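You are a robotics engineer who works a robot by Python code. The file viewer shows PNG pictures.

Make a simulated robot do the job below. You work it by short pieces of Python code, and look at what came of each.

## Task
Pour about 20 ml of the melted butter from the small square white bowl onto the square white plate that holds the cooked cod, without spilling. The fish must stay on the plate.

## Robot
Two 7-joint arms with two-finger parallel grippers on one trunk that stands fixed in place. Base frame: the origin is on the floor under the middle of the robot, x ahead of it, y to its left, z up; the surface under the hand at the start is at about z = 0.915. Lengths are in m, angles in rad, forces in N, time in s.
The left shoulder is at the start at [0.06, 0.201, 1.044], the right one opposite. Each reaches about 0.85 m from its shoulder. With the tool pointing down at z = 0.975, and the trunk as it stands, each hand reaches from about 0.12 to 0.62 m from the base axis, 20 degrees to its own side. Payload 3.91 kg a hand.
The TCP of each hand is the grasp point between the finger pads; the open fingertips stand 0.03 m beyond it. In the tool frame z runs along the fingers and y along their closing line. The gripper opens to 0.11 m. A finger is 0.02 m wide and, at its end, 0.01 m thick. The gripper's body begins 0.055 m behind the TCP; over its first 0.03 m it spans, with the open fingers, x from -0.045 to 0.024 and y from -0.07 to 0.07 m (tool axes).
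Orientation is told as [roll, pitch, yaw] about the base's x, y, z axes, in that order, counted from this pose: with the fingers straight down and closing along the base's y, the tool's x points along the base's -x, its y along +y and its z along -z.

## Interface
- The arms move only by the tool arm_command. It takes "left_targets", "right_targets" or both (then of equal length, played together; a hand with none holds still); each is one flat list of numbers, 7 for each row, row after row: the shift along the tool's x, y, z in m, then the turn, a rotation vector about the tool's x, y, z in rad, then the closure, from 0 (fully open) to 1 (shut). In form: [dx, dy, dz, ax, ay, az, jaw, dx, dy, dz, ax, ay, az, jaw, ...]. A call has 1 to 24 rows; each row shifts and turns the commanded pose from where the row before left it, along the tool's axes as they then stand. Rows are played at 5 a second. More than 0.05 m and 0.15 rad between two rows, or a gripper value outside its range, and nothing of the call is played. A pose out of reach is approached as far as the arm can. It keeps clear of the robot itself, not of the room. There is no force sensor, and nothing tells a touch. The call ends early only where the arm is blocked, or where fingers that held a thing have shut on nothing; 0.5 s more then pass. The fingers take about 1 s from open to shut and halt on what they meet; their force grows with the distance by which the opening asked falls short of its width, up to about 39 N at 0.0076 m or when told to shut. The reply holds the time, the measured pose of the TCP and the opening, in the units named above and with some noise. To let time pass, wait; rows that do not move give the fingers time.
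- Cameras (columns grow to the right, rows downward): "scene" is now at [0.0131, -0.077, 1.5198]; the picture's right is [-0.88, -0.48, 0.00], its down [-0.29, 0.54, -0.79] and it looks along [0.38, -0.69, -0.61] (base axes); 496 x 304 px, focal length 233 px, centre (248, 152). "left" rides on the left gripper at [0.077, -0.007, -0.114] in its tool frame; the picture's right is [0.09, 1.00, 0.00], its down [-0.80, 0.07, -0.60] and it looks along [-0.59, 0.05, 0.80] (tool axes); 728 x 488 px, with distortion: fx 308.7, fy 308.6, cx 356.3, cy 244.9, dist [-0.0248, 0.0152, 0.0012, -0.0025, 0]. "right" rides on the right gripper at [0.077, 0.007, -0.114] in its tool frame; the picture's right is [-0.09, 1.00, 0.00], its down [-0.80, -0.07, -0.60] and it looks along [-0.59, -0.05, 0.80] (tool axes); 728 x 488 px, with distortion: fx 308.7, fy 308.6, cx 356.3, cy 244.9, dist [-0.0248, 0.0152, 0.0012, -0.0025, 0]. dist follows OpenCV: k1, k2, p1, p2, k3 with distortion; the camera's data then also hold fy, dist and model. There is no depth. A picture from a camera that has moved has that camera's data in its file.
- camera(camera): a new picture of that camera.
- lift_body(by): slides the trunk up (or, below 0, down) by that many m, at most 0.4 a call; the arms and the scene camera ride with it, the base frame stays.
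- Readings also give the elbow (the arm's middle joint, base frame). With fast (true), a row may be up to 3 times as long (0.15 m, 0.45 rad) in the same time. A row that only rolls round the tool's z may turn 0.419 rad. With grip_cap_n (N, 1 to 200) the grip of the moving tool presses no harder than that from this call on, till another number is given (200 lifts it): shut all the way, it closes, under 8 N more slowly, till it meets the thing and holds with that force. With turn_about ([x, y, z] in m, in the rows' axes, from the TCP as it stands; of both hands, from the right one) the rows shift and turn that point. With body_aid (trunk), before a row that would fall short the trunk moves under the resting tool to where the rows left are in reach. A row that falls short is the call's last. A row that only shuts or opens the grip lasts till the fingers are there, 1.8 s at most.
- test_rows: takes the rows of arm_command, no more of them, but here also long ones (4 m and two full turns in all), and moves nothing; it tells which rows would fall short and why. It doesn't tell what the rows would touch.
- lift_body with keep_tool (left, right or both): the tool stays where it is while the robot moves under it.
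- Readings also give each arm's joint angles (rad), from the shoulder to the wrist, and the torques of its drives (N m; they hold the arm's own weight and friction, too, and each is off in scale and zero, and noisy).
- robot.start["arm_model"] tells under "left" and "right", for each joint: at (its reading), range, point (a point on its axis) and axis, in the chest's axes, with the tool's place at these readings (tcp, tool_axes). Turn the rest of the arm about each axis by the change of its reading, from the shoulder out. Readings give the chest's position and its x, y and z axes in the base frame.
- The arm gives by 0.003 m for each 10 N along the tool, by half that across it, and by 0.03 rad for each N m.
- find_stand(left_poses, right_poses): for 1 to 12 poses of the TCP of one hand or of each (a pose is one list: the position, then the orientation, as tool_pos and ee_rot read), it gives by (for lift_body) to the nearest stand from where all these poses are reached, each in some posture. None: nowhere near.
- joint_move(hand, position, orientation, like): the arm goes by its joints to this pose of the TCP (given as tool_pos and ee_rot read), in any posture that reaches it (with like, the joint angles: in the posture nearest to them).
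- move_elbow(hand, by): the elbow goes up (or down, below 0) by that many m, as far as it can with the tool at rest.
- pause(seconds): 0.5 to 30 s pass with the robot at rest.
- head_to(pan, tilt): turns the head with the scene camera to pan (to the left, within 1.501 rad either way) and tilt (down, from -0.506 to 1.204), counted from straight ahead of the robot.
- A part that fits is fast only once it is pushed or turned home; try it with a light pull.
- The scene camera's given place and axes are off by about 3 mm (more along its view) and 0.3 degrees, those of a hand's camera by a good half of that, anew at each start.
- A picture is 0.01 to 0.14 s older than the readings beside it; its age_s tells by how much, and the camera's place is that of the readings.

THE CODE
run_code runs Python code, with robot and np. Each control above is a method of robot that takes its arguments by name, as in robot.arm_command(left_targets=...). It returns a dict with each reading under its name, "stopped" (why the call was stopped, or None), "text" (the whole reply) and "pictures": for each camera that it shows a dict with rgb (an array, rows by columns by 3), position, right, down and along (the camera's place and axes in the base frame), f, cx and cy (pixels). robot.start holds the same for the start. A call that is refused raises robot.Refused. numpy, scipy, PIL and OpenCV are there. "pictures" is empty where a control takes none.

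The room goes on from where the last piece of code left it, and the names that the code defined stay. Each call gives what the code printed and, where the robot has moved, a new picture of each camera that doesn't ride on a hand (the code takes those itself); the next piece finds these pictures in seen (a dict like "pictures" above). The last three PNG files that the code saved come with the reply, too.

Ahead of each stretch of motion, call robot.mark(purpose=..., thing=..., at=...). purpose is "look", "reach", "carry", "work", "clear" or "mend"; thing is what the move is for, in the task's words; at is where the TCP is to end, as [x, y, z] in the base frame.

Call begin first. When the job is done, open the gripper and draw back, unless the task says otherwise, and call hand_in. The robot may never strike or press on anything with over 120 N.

Request:
begin()

```text
The code runs in /workdir/runs/start0.
clock: 0.0
left_tool_pos: [0.3772, -0.0062, 1.2354]
left_ee_rot: [0.0, 0.002, 0.0]
left_finger_gap: 0.1099
left_joint angles: [-0.974, 0.457, -0.271, 1.131, -0.147, 1.799, 0.7]
left_joint torques: [-3.06, -9.56, 0.26, -6.09, 0.07, 0.01, -0.06]
left_elbow: [0.1438, 0.1906, 1.3719]
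right_tool_pos: [0.3025, -0.3277, 1.2707]
right_ee_rot: [0.001, 0.001, 0.0]
right_finger_gap: 0.11
right_joint angles: [0.757, -0.194, 0.668, 1.332, -0.243, 1.918, -0.187]
right_joint torques: [-1.73, -6.18, 1.52, -6.57, 0.08, 0.05, 0.01]
right_elbow: [0.0146, -0.274, 1.3707]
trunk travel left (down, up): [-0.488, 0.102]
chest position: [0.0009, -0.0011, 1.0443]
chest axes: [[1.0, 0.0002, -0.001], [-0.0002, 1.0, 0.0007], [0.001, -0.0007, 1.0]]
head pan, tilt: [-1.072, 0.658]
at 0 s; pictures: scene
```

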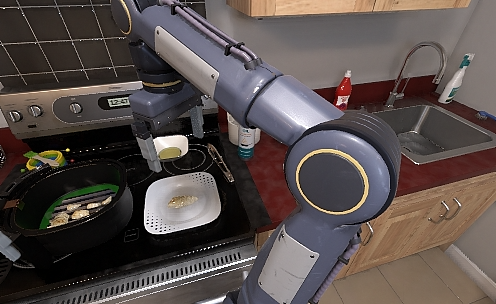

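```python
from PIL import Image
import cv2
print(robot.start.keys())
print(robot.start['arm_model'])
def save(p,name,scale=1,crop=None):
    im=Image.fromarray(p['rgb'])
    if crop: im=im.crop(crop)
    if scale!=1: im=im.resize((int(im.width*scale),int(im.height*scale)),Image.LANCZOS)
    im.save(name)
P0={}
for c in ['scene','left','right']:
    r=robot.camera(camera=c)
    p=r['pictures'][c]; P0[c]=p
    print(c,{k:v for k,v in p.items() if k!='rgb'})
    save(p,c+'.png',2.5 if c=='scene' else 1.7)
print(r['text'])
```

```text
dict_keys(['stopped', 'text', 'clock', 'left_tool_pos', 'left_ee_rot', 'left_finger_gap', 'left_joint angles', 'left_joint torques', 'left_elbow', 'right_tool_pos', 'right_ee_rot', 'right_finger_gap', 'right_joint angles', 'right_joint torques', 'right_elbow', 'trunk travel left (down, up)', 'chest position', 'chest axes', 'head pan, tilt', 'pictures', 'arm_model'])
{'left': {'at': [-0.97442, 0.4564, -0.2707, 1.13115, -0.14731, 1.79943, 0.70005], 'range': [[-2.25147, 2.25147], [-1.46608, 2.05949], [-2.56563, 2.56563], [0.03491, 2.6529], [-2.86234, 2.86234], [-2.00713, 2.00713], [-3.00197, 3.00197]], 'point': [[0.0591, 0.1469, -0.151], [0.0589, 0.2022, 0.0001], [0.0839, 0.1987, 0.0984], [0.1422, 0.1906, 0.3275], [0.2166, 0.128, 0.3503], [0.3746, -0.005, 0.3986], [0.3747, -0.0051, 0.3286]], 'axis': [[-0.001, 0.3436, 0.9391], [0.8276, 0.5274, -0.1921], [-0.2465, 0.0341, -0.9686], [0.6626, 0.7352, -0.1428], [-0.7449, 0.6271, -0.2279], [0.644, 0.765, 0.0001], [-0.0011, 0.0007, 1.0]], 'slides': [False, False, False, False, False, False, False], 'tcp': [0.3749, -0.0052, 0.1936], 'tool_axes': [[-1.0, -0.0003, -0.0011], [-0.0003, 1.0, -0.0007], [0.0011, -0.0007, -1.0]]}, 'right': {'at': [0.758, -0.19408, 0.66759, 1.33151, -0.24312, 1.91881, -0.18623],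 'range': [[-2.25147, 2.25147], [-1.46608, 2.05949], [-2.56563, 2.56563], [0.03491, 2.6529], [-2.86234, 2.86234], [-2.00713, 2.00713], [-3.00197, 3.00197]], 'point': [[0.0591, -0.1456, -0.1508], [0.0589, -0.2007, 0.0004], [0.0446, -0.2221, 0.0985], [0.0112, -0.272, 0.3273], [0.1034, -0.2894, 0.3615], [0.2994, -0.3262, 0.434], [0.2994, -0.3262, 0.364]], 'axis': [[0.001, 0.3422, -0.9396], [0.6872, 0.6823, 0.2492], [-0.1411, -0.2112, 0.9672], [0.0985, 0.9691, 0.226], [0.9236, -0.1736, 0.3419], [0.1848, 0.9828, -0.0002], [0.0009, -0.0004, -1.0]], 'slides': [False, False, False, False, False, False, False], 'tcp': [0.2996, -0.3263, 0.229], 'tool_axes': [[-1.0, -0.0004, -0.0009], [-0.0004, 1.0, -0.0004], [0.0009, -0.0004, -1.0]]}}
scene {'position': array([ 0.0131, -0.077 ,  1.5198]), 'right': array([-8.776e-01, -4.794e-01,  6.000e-04]), 'down': array([-0.2939,  0.5372, -0.7906]), 'along': array([ 0.3787, -0.694 , -0.6123]), 'f': 232.8, 'cx': 248.0, 'cy': 152.0, 'age_s': 0.047}
left {'position': array([ 0.3014, -0.0152,  1.3511]), 'right': array([-0.0881,  0.9961,  0.0015]), 'down': array([0.8018, 0.0701, 0.5935]), 'along': array([ 0.5911,  0.0535, -0.8048]), 'f': 308.7, 'cx': 356.3, 'cy': 244.9, 'fy': 308.6, 'dist': array([-0.0248,  0.0152,  0.0012, -0.0025,  0.    ]), 'model': 'radial', 'age_s': 0.028}
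right {'position': array([ 0.2255, -0.3218,  1.3865]), 'right': array([8.740e-02, 9.962e-01, 6.000e-04]), 'down': array([ 0.8022, -0.0708,  0.5929]), 'along': array([ 0.5907, -0.0513, -0.8053]), 'f': 308.7, 'cx': 356.3, 'cy': 244.9, 'fy': 308.6, 'dist': array([-0.0248,  0.0152,  0.0012, -0.0025,  0.    ]), 'model': 'radial', 'age_s': 0.042}
taken
at 0 s; pictures: scene.png, left.png, right.png
```

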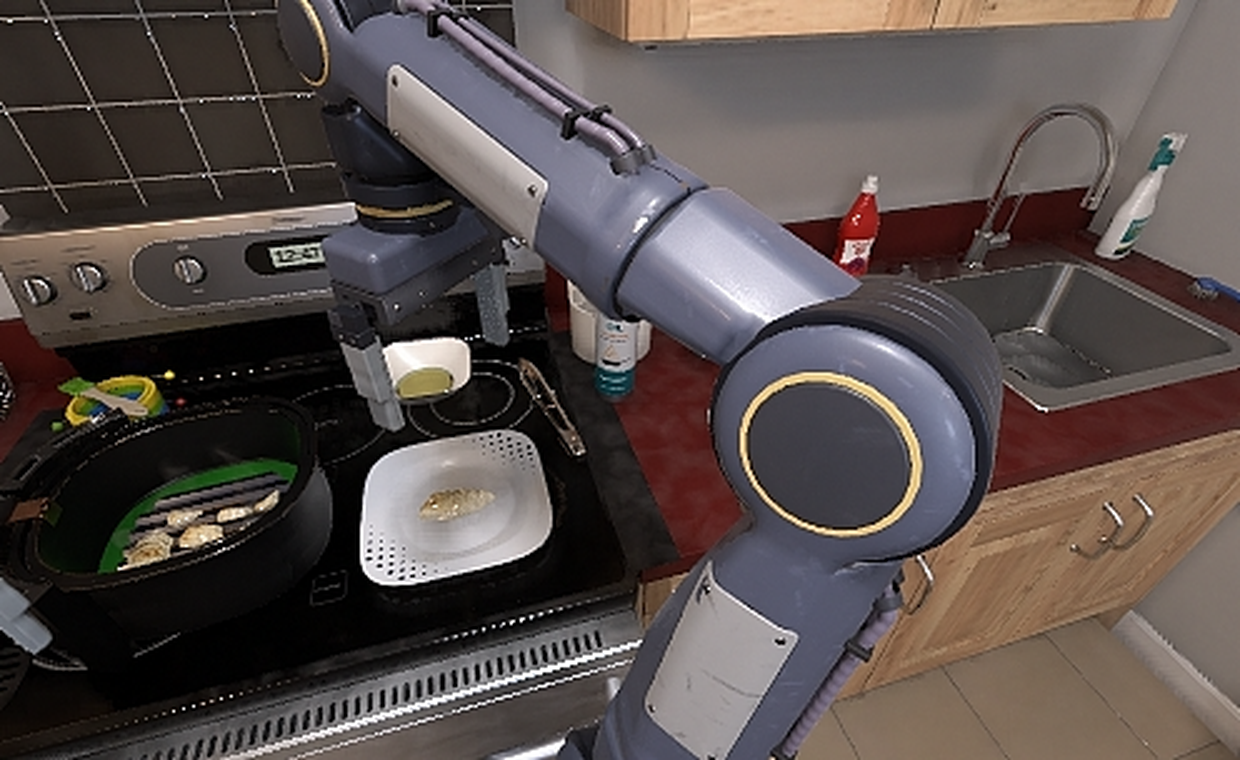

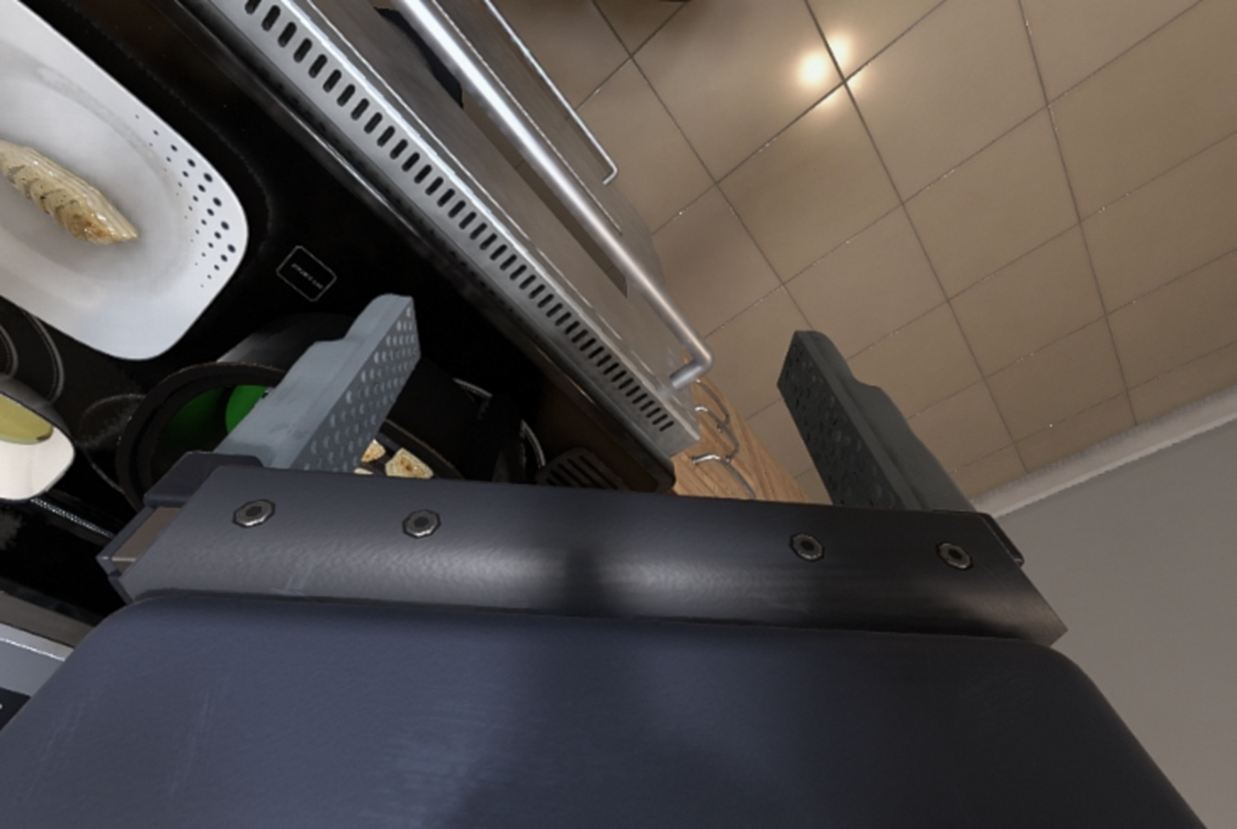

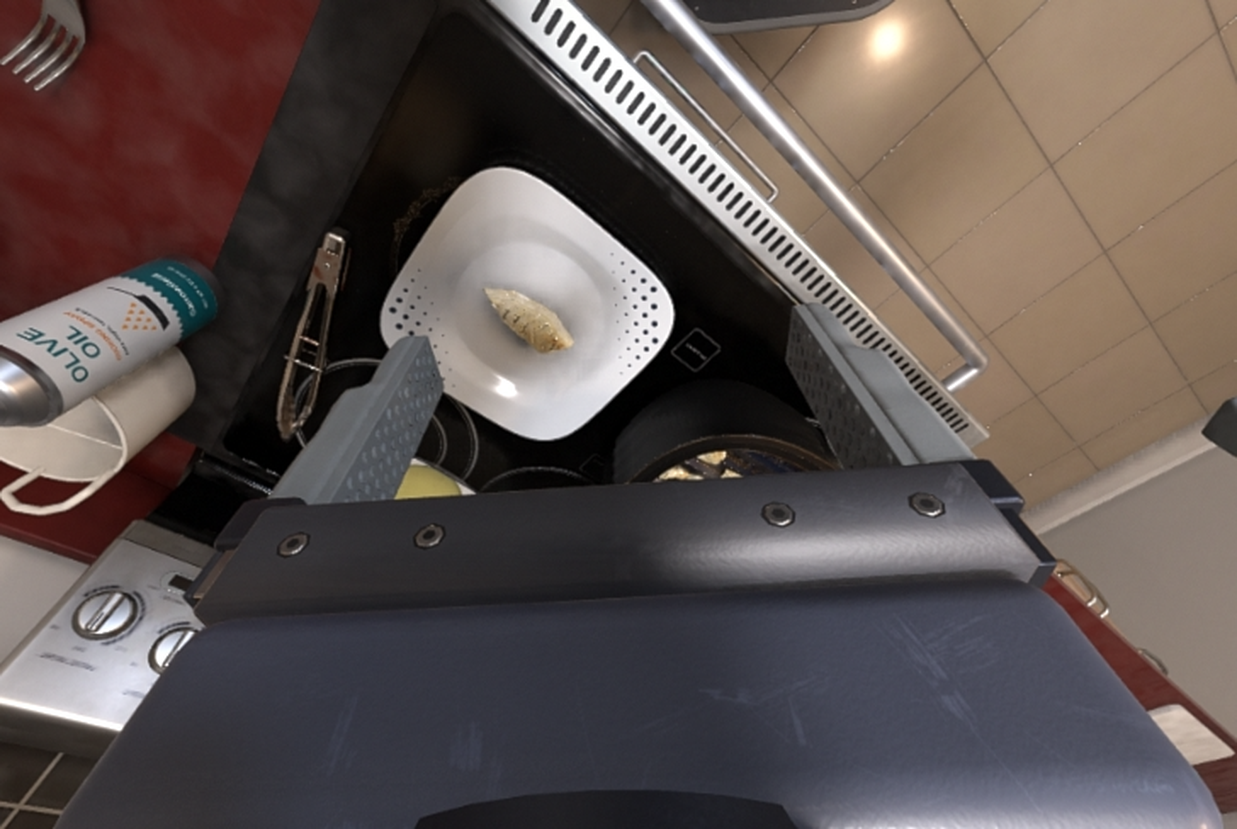

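```python
from scipy.spatial.transform import Rotation as Rot
def Kd(p):
    return np.array([[p['f'],0,p['cx']],[0,p.get('fy',p['f']),p['cy']],[0,0,1.]]), np.array(p.get('dist',np.zeros(5)),float)
def Rc(p): return np.array([p['right'],p['down'],p['along']],float).T
def ray(p,uv):
    K,d=Kd(p)
    n=cv2.undistortPoints(np.array([[uv]],float),K,d)[0,0]
    v=Rc(p)@np.array([n[0],n[1],1]); return np.array(p['position']),v/np.linalg.norm(v)
def onz(p,uv,z):
    o,v=ray(p,uv); return o+v*(z-o[2])/v[2]
def proj(p,X):
    K,d=Kd(p); X=np.atleast_2d(np.array(X,float))
    Xc=(X-np.array(p['position']))@Rc(p)
    return cv2.projectPoints(Xc.reshape(-1,1,3),np.zeros(3),np.zeros(3),K,d)[0].reshape(-1,2)
def tri(*obs):
    A=np.zeros((3,3));b=np.zeros(3);rs=[]
    for p,uv in obs:
        o,v=ray(p,uv);M=np.eye(3)-np.outer(v,v);A+=M;b+=M@o;rs.append((o,M))
    X=np.linalg.solve(A,b); return X,[np.linalg.norm(M@(X-o)) for o,M in rs]
def crop(p,box,s,name,pts=None,lines=None,gamma=1,grid=10):
    im=Image.fromarray(p['rgb']).crop(box).resize(((box[2]-box[0])*s,(box[3]-box[1])*s),Image.BICUBIC)
    a=np.array(im)
    if gamma!=1: a=(255*(a/255.)**gamma).astype(np.uint8)
    a=np.ascontiguousarray(a)
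    f=lambda uv:(int(round((uv[0]-box[0]+0.5)*s)),int(round((uv[1]-box[1]+0.5)*s)))
    if grid:
        for u in range((box[0]//grid+1)*grid,box[2],grid):
            x=f((u,0))[0]; cv2.line(a,(x,0),(x,8),(255,255,0),1); cv2.putText(a,str(u),(x-12,20),0,0.38,(255,255,0),1)
        for v in range((box[1]//grid+1)*grid,box[3],grid):
            y=f((0,v))[1]; cv2.line(a,(0,y),(8,y),(255,255,0),1); cv2.putText(a,str(v),(10,y+4),0,0.38,(255,255,0),1)
    if pts is not None:
        for q in pts: cv2.circle(a,f(q),2,(255,0,0),-1)
    if lines is not None:
        cols=[(255,0,0),(0,255,0),(0,128,255),(255,0,255),(0,255,255)]
        for i,L in enumerate(lines):
            cv2.polylines(a,[np.array([f(q) for q in L],np.int32)],False,cols[i%5],1,cv2.LINE_AA)
    Image.fromarray(a).save(name)
crop(P0['scene'],(130,115,250,245),8,'a.png')
crop(P0['left'],(0,190,100,320),8,'b.png')
crop(P0['right'],(200,80,420,310),5,'c.png')
for uv in [(170,148),(183,202)]:
    print(onz(P0['scene'],uv,0.93),onz(P0['scene'],uv,0.96))
```

```text
[ 0.68057359 -0.61134686  0.93      ] [ 0.64662274 -0.58416747  0.96      ]
[ 0.43577849 -0.41233783  0.93      ] [ 0.41427907 -0.39528097  0.96      ]
at 0 s; pictures: a.png, b.png, c.png
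```

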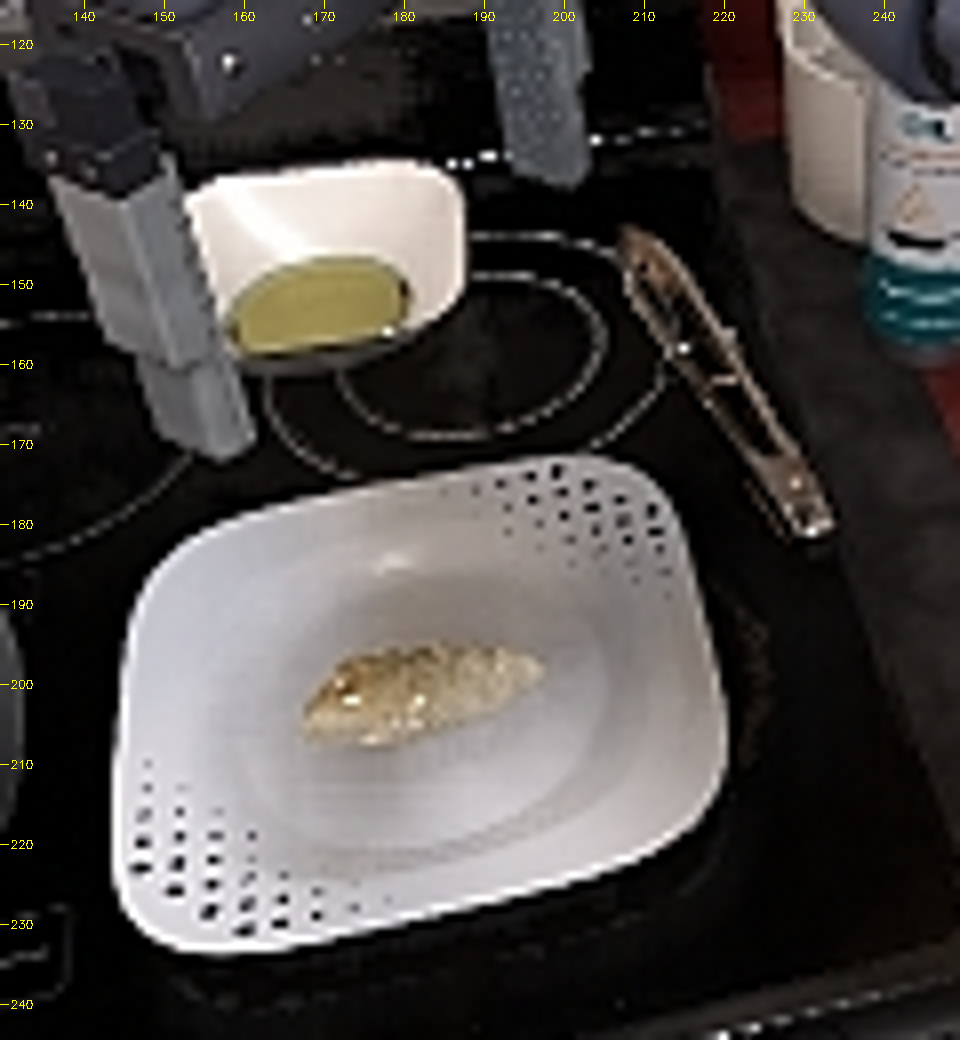

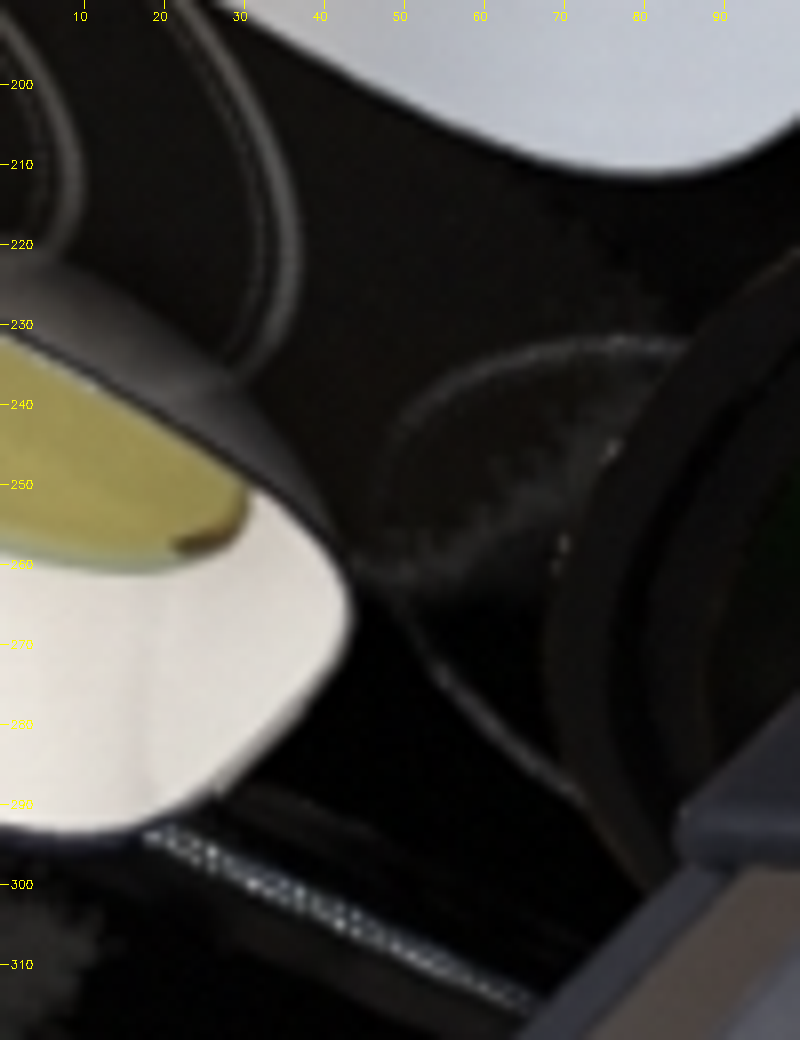

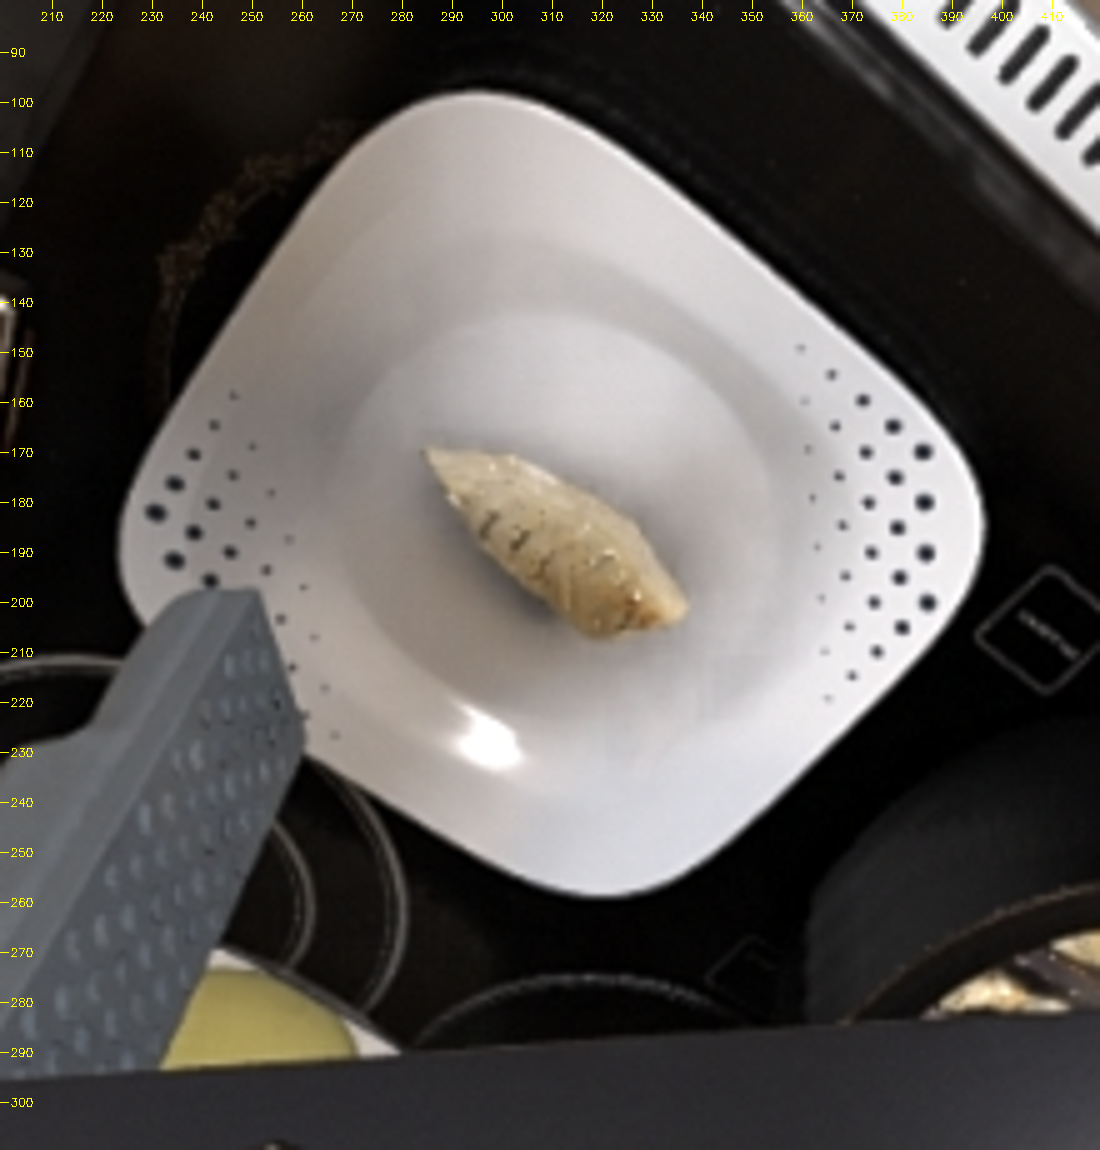

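```python
from scipy.optimize import least_squares
def avgpic(c,n=6):
    ps=[robot.camera(camera=c)['pictures'][c] for _ in range(n)]
    p=dict(ps[0]); p['rgb']=np.mean([q['rgb'].astype(float) for q in ps],0).round().astype(np.uint8)
    for k in ['position','right','down','along']: p[k]=np.mean([q[k] for q in ps],0)
    return p
P0={c:avgpic(c) for c in ['scene','left','right']}
S,L,R=P0['scene'],P0['left'],P0['right']
def ortho(p,z,x0,x1,y0,y1,res=0.001):
    xs=np.arange(x1,x0,-res); ys=np.arange(y1,y0,-res)
    X,Y=np.meshgrid(xs,ys,indexing='ij')
    uv=proj(p,np.c_[X.ravel(),Y.ravel(),np.full(X.size,z)]).astype(np.float32)
    return cv2.remap(p['rgb'],uv[:,0].reshape(X.shape),uv[:,1].reshape(X.shape),cv2.INTER_CUBIC)
ims=[ortho(p,0.915,0.1,1.0,-0.95,0.05,0.002) for p in (S,L,R)]
a=np.hstack(ims); Image.fromarray((255*(a/255.)**0.6).astype(np.uint8)).save('a.png')
crop(L,(0,0,220,220),5,'b.png',gamma=0.7)
crop(S,(0,60,280,300),5,'c.png',gamma=0.6)
print(tri((R,(409.3,205.5)),(L,(180,160.3)),(S,(131,235))))
print(tri((R,(337.3,201)),(L,(80,138.5)),(S,(167.5,206))))
```

```text
(array([ 0.48920574, -0.25268895,  0.92267649]), [np.float64(0.0014647623746507452), np.float64(0.0019458528227698107), np.float64(0.0015450422454247217)])
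(array([ 0.46438097, -0.37367391,  0.93351032]), [np.float64(0.0008997829796955568), np.float64(0.0017628661858487703), np.float64(0.0008840275429853182)])
at 0 s; pictures: a.png, b.png, c.png
```

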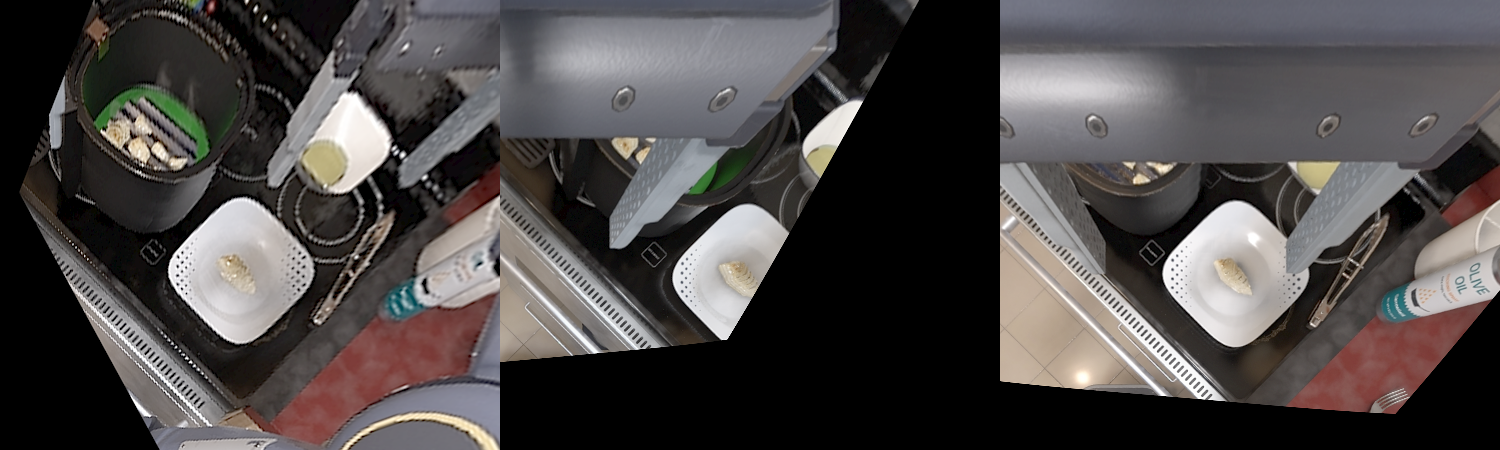

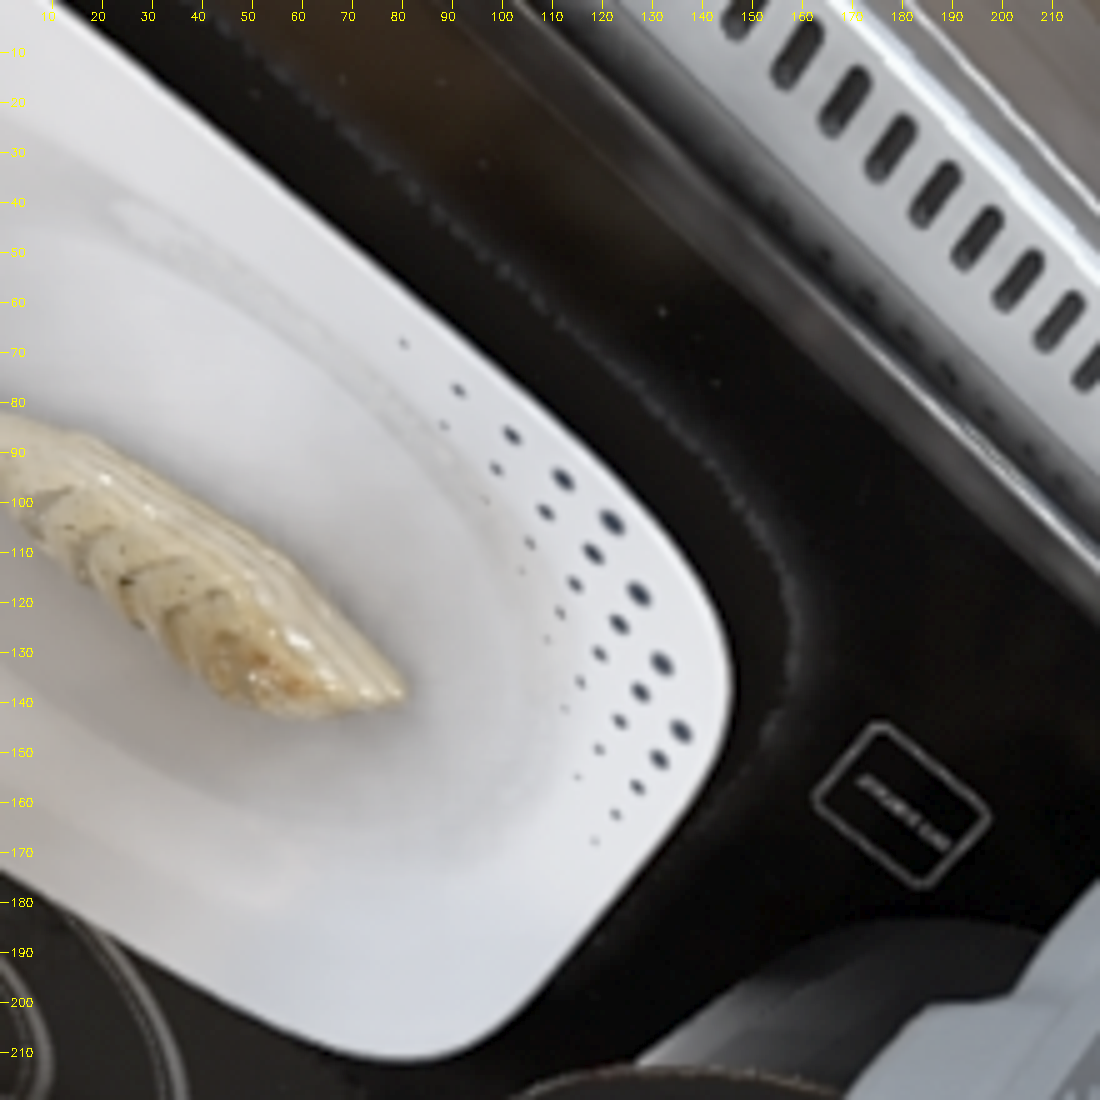

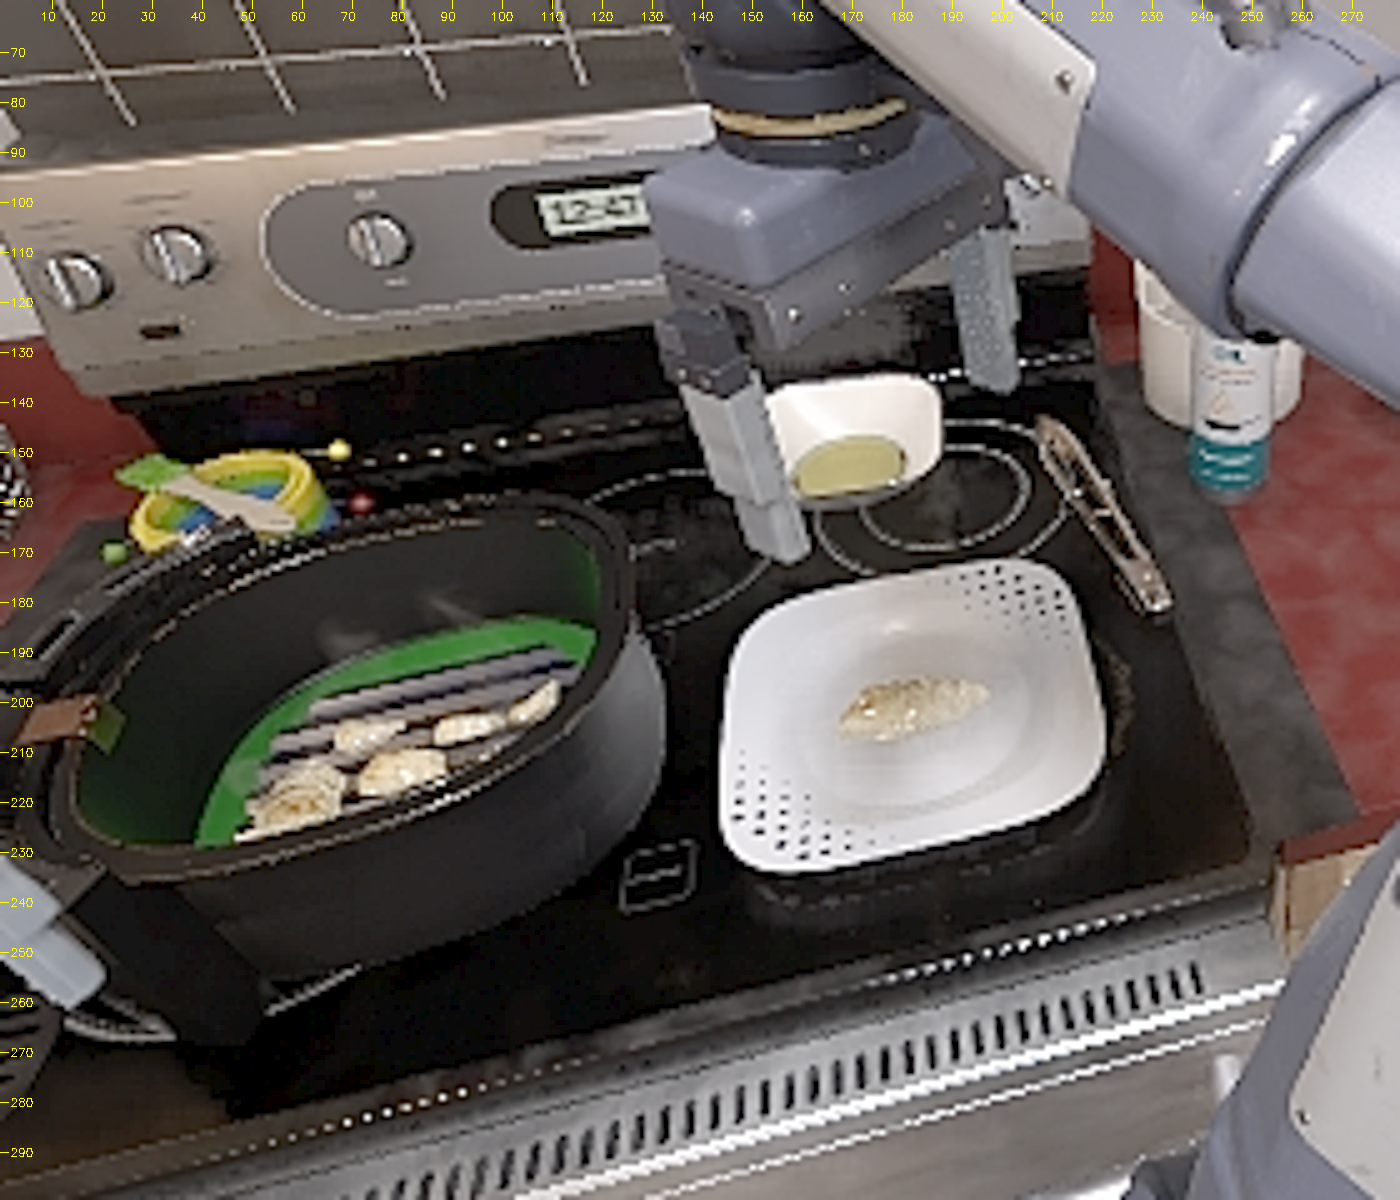

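```python
def sup(c,a,yaw,n,z,N=200):
    t=np.linspace(0,2*np.pi,N)
    r=a/(np.abs(np.cos(t))**n+np.abs(np.sin(t))**n)**(1/n)
    return np.c_[c[0]+r*np.cos(t+yaw),c[1]+r*np.sin(t+yaw),np.full(N,z)]
def supres(q,obs):
    cx,cy,a,yaw,n,z=q; out=[]
    for p,uvs in obs:
        C=proj(p,sup((cx,cy),a,yaw,n,z,400)).astype(np.float32)
        for uv in uvs:
            d=C[:-1].astype(float); e=(C[1:]-C[:-1]).astype(float)
            C2=proj(p,sup((cx,cy),a,yaw,n,z,400)) if False else None
            out.append(0)
    return out
def polyd(C,uvs):
    A=C[:-1];E=C[1:]-C[:-1];U=np.array(uvs,float)[:,None,:]-A[None]
    t=np.clip((U*E).sum(-1)/((E*E).sum(-1)+1e-12),0,1)
    D=U-t[...,None]*E; d=np.linalg.norm(D,axis=-1); i=d.argmin(1); k=np.arange(len(i))
    s=np.sign(E[i,0]*D[k,i,1]-E[i,1]*D[k,i,0]); return d[k,i]*s
def supres(q,obs):
    return np.concatenate([polyd(proj(p,sup(q[:2],*q[2:],400)),uvs) for p,uvs in obs])
def c2uv(pts,box,s): return [((x/s-0.5+box[0]),(y/s-0.5+box[1])) for x,y in pts]
bS=c2uv([(190,192),(220,176),(300,167),(380,160),(430,163),(458,185),(466,230),(466,280),(450,310),(410,332),(330,347),(270,356)],(130,115),8)
bL=c2uv([(0,328),(100,378),(200,438),(280,490),(335,545),(354,610),(335,675),(280,742),(220,796),(150,828),(75,835),(0,830)],(0,190),8)
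bR=c2uv([(220,946),(280,970),(350,1010),(402,1048)],(200,80),5)
f=least_squares(supres,[0.64,-0.58,0.06,-0.75,4,0.97],args=([(S,bS),(L,bL),(R,bR)],),x_scale=[.01,.01,.01,.1,1,.01])
print('bowl',f.x,np.round(f.fun,2)); qb=f.x
def contour(p,seed,th=110):
    g=cv2.cvtColor(p['rgb'],cv2.COLOR_RGB2GRAY); g=cv2.resize(g,None,fx=4,fy=4,interpolation=cv2.INTER_CUBIC)
    m=(g>th).astype(np.uint8); n,lab=cv2.connectedComponents(m)
    m=(lab==lab[int(seed[1]*4),int(seed[0]*4)]).astype(np.uint8)
    c=max(cv2.findContours(m,cv2.RETR_EXTERNAL,cv2.CHAIN_APPROX_NONE)[0],key=len)[:,0]
    return (c+0.5)/4-0.5
cS=contour(S,(160,200))[::10]; cL=contour(L,(60,60))[::10]; cR=contour(R,(300,120))[::10]
cL=cL[(cL[:,0]>2)&(cL[:,1]>2)]; cR=cR[~((cR[:,0]<266)&(cR[:,1]>192))&(cR[:,1]<262)]
f=least_squares(supres,[0.43,-0.41,0.12,-0.75,4,0.94],args=([(S,cS),(L,cL),(R,cR)],),x_scale=[.01,.01,.01,.1,1,.01],loss='soft_l1')
print('plate',f.x,np.std(f.fun)); qp=f.x
crop(S,(130,115,250,245),8,'a.png',lines=[proj(S,sup(q[:2],*q[2:])) for q in (qb,qp)])
crop(L,(0,190,100,320),8,'b.png',lines=[proj(L,sup(q[:2],*q[2:])) for q in (qb,qp)],gamma=0.6)
crop(R,(0,100,300,488),3,'c.png',lines=[proj(R,sup(q[:2],*q[2:])) for q in (qb,qp)],gamma=0.6,grid=20)
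print('dots',tri((R,(384,169.7)),(L,(122,104)),(S,(160,230.5))),tri((R,(384.8,200)),(L,(135.7,145.7)),(S,(147,223))))
for uv in [(50,280),(250,232),(221,135),(75,152),(217,131),(188,135)]: print(uv,onz(S,uv,0.922))
```

```text
bowl [ 0.65054851 -0.5793579   0.07866563 -0.83771932  3.61084945  0.9677941 ] [ 0.77  1.42  0.88  0.67  0.62  0.03 -0.32 -0.31 -0.31 -0.39 -0.62 -0.56
 -0.54  0.09  0.11  0.7   0.8  -0.22 -0.15  0.29 -0.01 -0.79 -0.84  0.04
 -0.4   0.42  0.57 -0.34]
code4:4: RuntimeWarning: divide by zero encountered in power
  r=a/(np.abs(np.cos(t))**n+np.abs(np.sin(t))**n)**(1/n)
code4:4: RuntimeWarning: divide by zero encountered in divide
  r=a/(np.abs(np.cos(t))**n+np.abs(np.sin(t))**n)**(1/n)
code2:14: RuntimeWarning: invalid value encountered in matmul
  Xc=(X-np.array(p['position']))@Rc(p)
plate [ 0.43821771 -0.41377274  0.11450098 -0.79281612  4.02374546  0.94223145] 0.8358291335058314
dots (array([ 0.41230336, -0.2947835 ,  0.94369695]), [np.float64(0.0012526240982169068), np.float64(0.001936340510814682), np.float64(0.0013439971410274857)]) (array([ 0.46431958, -0.2953744 ,  0.94314049]), [np.float64(0.0011953138414870302), np.float64(0.0016951565732729783), np.float64(0.001347088625135355)])
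(50, 280) [ 0.56296971 -0.07180398  0.922     ]
(250, 232) [ 0.19580122 -0.42426914  0.922     ]
(221, 135) [ 0.55410792 -0.80736272  0.922     ]
(75, 152) [ 1.01882382 -0.40650669  0.922     ]
(217, 131) [ 0.58992005 -0.82678293  0.922     ]
(188, 135) [ 0.68808776 -0.73401727  0.922     ]
at 0 s; pictures: a.png, b.png, c.png
```

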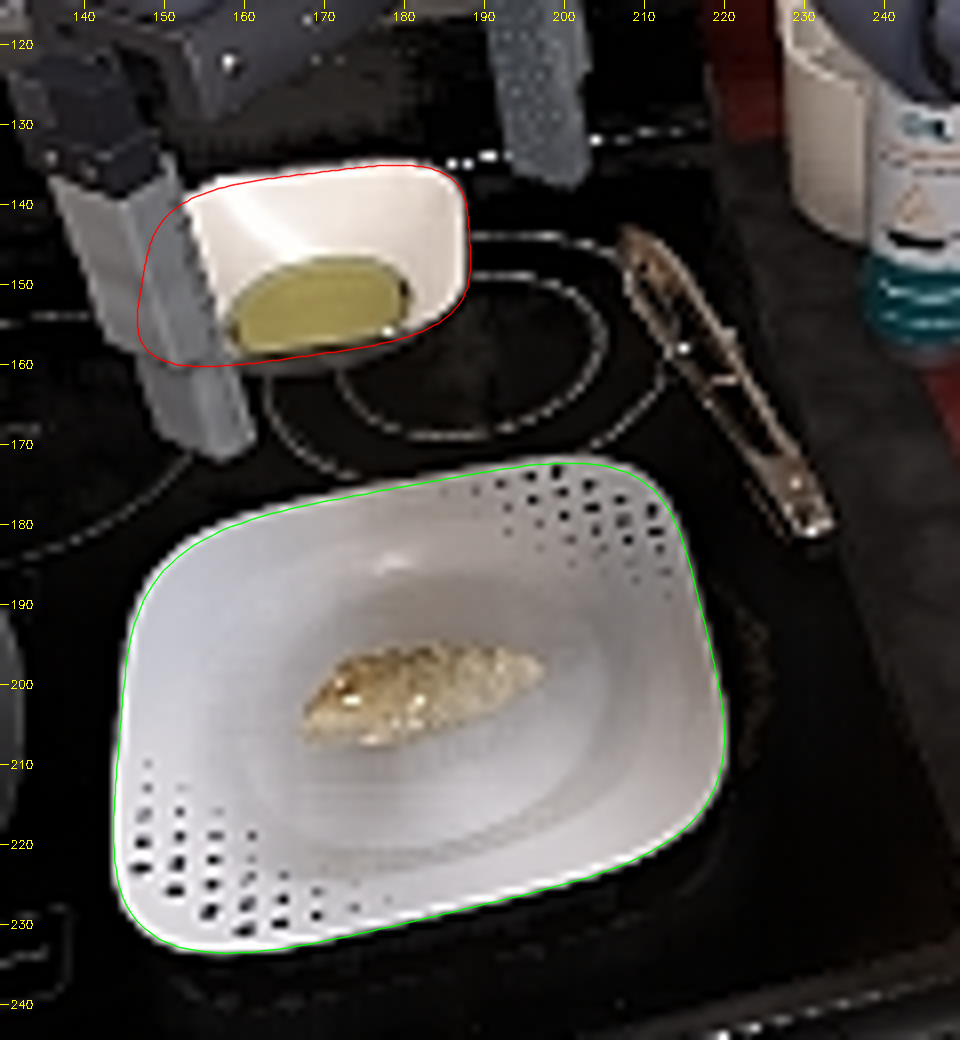

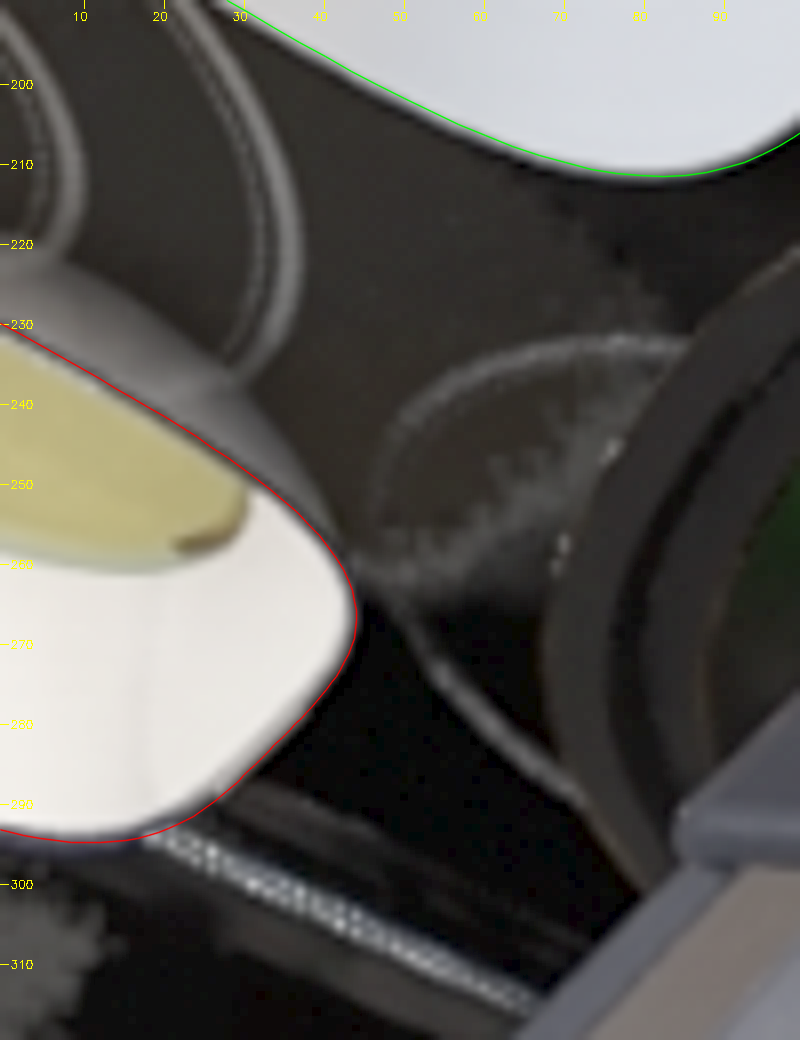

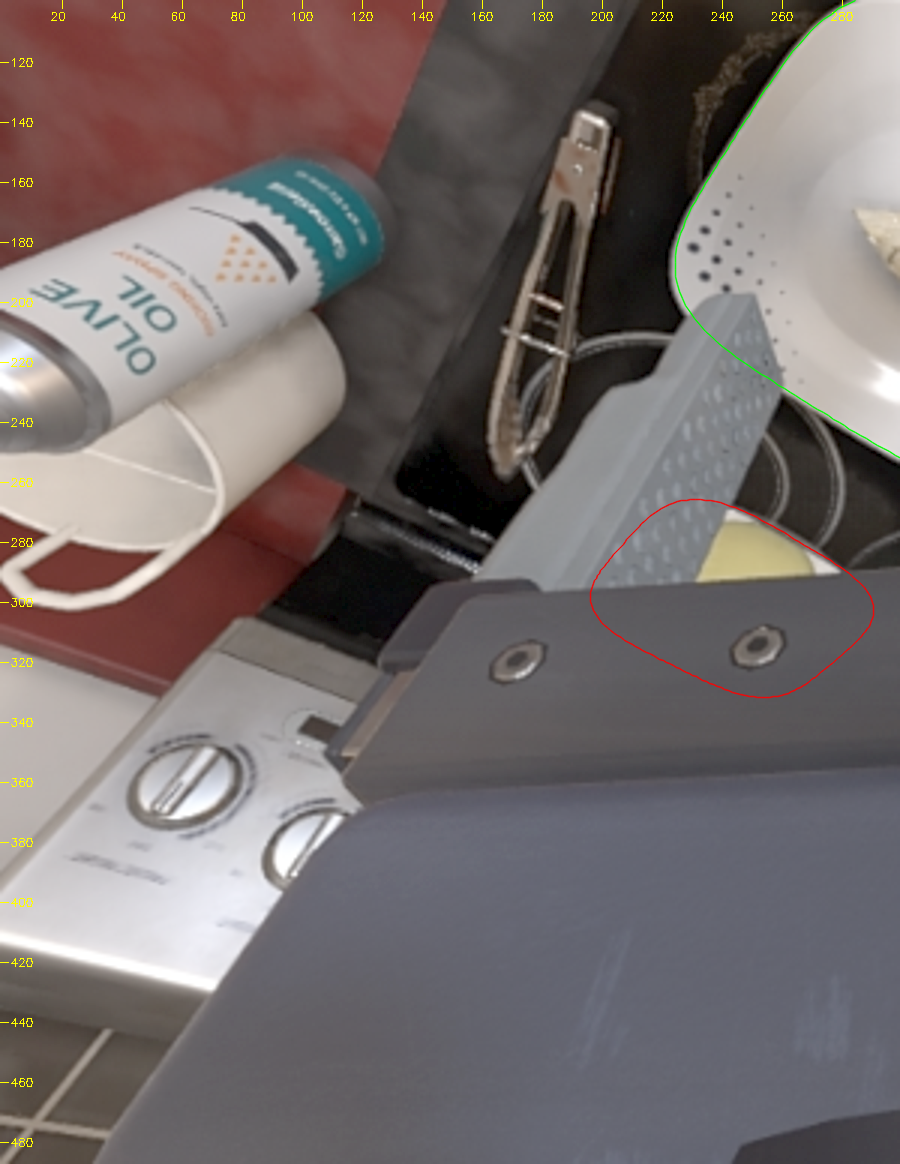

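```python
from scipy.spatial.transform import Slerp
np.set_printoptions(precision=4,suppress=True,linewidth=150)
R0=np.diag([-1.,1,-1])
def rpy2R(e): return Rot.from_euler('xyz',e).as_matrix()@R0
def R2rpy(Rm): return Rot.from_matrix(Rm@R0.T).as_euler('xyz')
def rv(v): return Rot.from_rotvec(np.array(v,float)).as_matrix()
def pose(r,h='right'): return np.array(r[h+'_tool_pos'],float),rpy2R(r[h+'_ee_rot'])
def rows_from(p0,Ra,seq):
    out=[]
    for p,Rb,j in seq:
        out+=list(Ra.T@(p-p0))+list(Rot.from_matrix(Ra.T@Rb).as_rotvec())+[j]; p0,Ra=p,Rb
    return [float(x) for x in out]
def interp(p0,Ra,p1,Rb,n,j0,j1,ease=True):
    w=Rot.from_matrix(Ra.T@Rb).as_rotvec(); seq=[]
    for i in range(1,n+1):
        s=i/n
        if ease: s=0.5-0.5*np.cos(np.pi*s)
        seq.append((p0+(p1-p0)*s,Ra@rv(w*s),j0+(j1-j0)*i/n))
    return seq
def graspR(yaw,tilt):
    n=np.array([np.cos(yaw),np.sin(yaw),0]); z=n*np.sin(tilt)+np.array([0,0,-np.cos(tilt)])
    x=np.array([n[1],-n[0],0]); y=np.cross(z,x); return np.c_[x,y,z]
AM=robot.start['arm_model']['right']
def fk(q,chest=np.array([0.0009,-0.0011,1.0443])):
    T=np.eye(3);t=np.zeros(3);pts=[]
    for i in range(7):
        a=np.array(AM['axis'][i]);pt=np.array(AM['point'][i]);Ri=rv(a/np.linalg.norm(a)*(q[i]-AM['at'][i]))
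        pts.append(T@pt+t+chest); t=t+T@(pt-Ri@pt);T=T@Ri
    return T@np.array(AM['tcp'])+t+chest,T@np.array(AM['tool_axes']).T,np.array(pts)
p0,Ra=pose(robot.start)
yaw=-0.80;n=np.array([np.cos(yaw),np.sin(yaw),0])
Rg=graspR(yaw,np.radians(28)); pg=np.array([0.648,-0.577,0.975])-0.075*n
print(Rg,pg,R2rpy(Rg))
pa=pg-0.16*Rg[:,2]
d=rv([0,0,-np.pi/4])@n; lip=np.array([0.648,-0.577,0.975])+0.088*d
ax=np.cross([0,0,1],d)
seq=[(pa,Rg,0.6),(pg,Rg,0.6),(pg+[0,0,0.06],Rg,1)]
for th,z in [(0,1.04),(30,1.02),(50,1.0),(65,0.99)]:
    Q=rv(ax*np.radians(th)); seq.append((np.array([0.44,-0.41,z])+Q@(pg-lip),Q@Rg,1))
print(robot.test_rows(right_targets=rows_from(p0,Ra,seq))['text'])
r=robot.camera(camera='right'); print(r.keys())
```

```text
[[-0.7174 -0.6152  0.3271]
 [-0.6967  0.6334 -0.3368]
 [ 0.     -0.4695 -0.8829]] [ 0.5957 -0.5232  0.975 ] [-0.4887  0.      0.7708]
every row is in reach
dict_keys(['stopped', 'text', 'taken', 'pictures'])
at 0 s; pictures: scene
```

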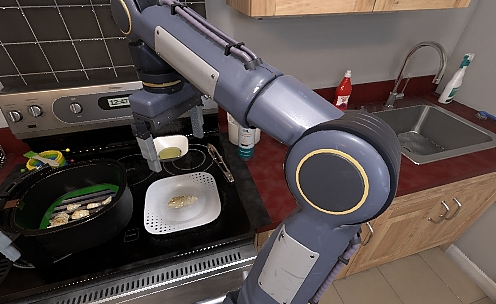

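```python
CMD=[p0.copy(),Ra.copy(),0.0]
def play(seq,**kw):
    global last
    last=robot.arm_command(right_targets=rows_from(CMD[0],CMD[1],seq),**kw)
    CMD[0],CMD[1],CMD[2]=seq[-1][0].copy(),seq[-1][1].copy(),seq[-1][2]
    p,Rm=pose(last)
    print('stopped',last['stopped'],'clock',last['clock'],'pos',p,'err',p-CMD[0],Rot.from_matrix(Rm@CMD[1].T).as_rotvec(),'gap',last['right_finger_gap'],'q',last['right_joint angles'],'tau',last['right_joint torques'])
    return last
pa=pg-0.15*Rg[:,2]
robot.mark(purpose='reach',thing='small square white bowl of melted butter',at=[float(v) for v in pg])
r=play(interp(CMD[0],CMD[1],pa,Rg,13,0,0.58))
print(r['text'])
P1={c:avgpic(c) for c in ['scene','left','right']}
save(P1['right'],'a.png',2); crop(P1['scene'],(100,90,260,245),6,'b.png')
```

```text
stopped None clock 3.8 pos [ 0.5454 -0.4715  1.1102] err [-0.0013  0.0012  0.0028] [ 0.0026 -0.0031  0.0012] gap 0.0461 q [0.695, 0.414, 0.682, 1.267, -0.963, 1.183, -0.73] tau [-4.62, -14.33, 3.59, -6.15, -0.42, -0.23, 0.03]
clock: 3.8
left_tool_pos: [0.3774, -0.0065, 1.2353]
left_ee_rot: [0.002, 0.002, 0.0]
left_finger_gap: 0.1099
left_joint angles: [-0.976, 0.456, -0.271, 1.131, -0.148, 1.801, 0.702]
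left_joint torques: [-2.97, -9.35, 0.21, -6.15, 0.06, 0.02, -0.06]
left_elbow: [0.1412, 0.1886, 1.3683]
right_tool_pos: [0.5454, -0.4715, 1.1102]
right_ee_rot: [-0.489, -0.004, 0.772]
right_finger_gap: 0.0461
right_joint angles: [0.695, 0.414, 0.682, 1.267, -0.963, 1.183, -0.73]
right_joint torques: [-4.62, -14.33, 3.59, -6.15, -0.42, -0.23, 0.03]
right_elbow: [0.1614, -0.3894, 1.3031]
right joints allow a turn about the tool's z of: [3.84, -2.269]
trunk travel left (down, up): [-0.488, 0.102]
chest position: [0.002, -0.001, 1.0432]
chest axes: [[1.0, 0.0, -0.0016], [0.0, 1.0, 0.0011], [0.0016, -0.0011, 1.0]]
head pan, tilt: [-1.072, 0.658]
at 4 s; pictures: scene, a.png, b.png
```

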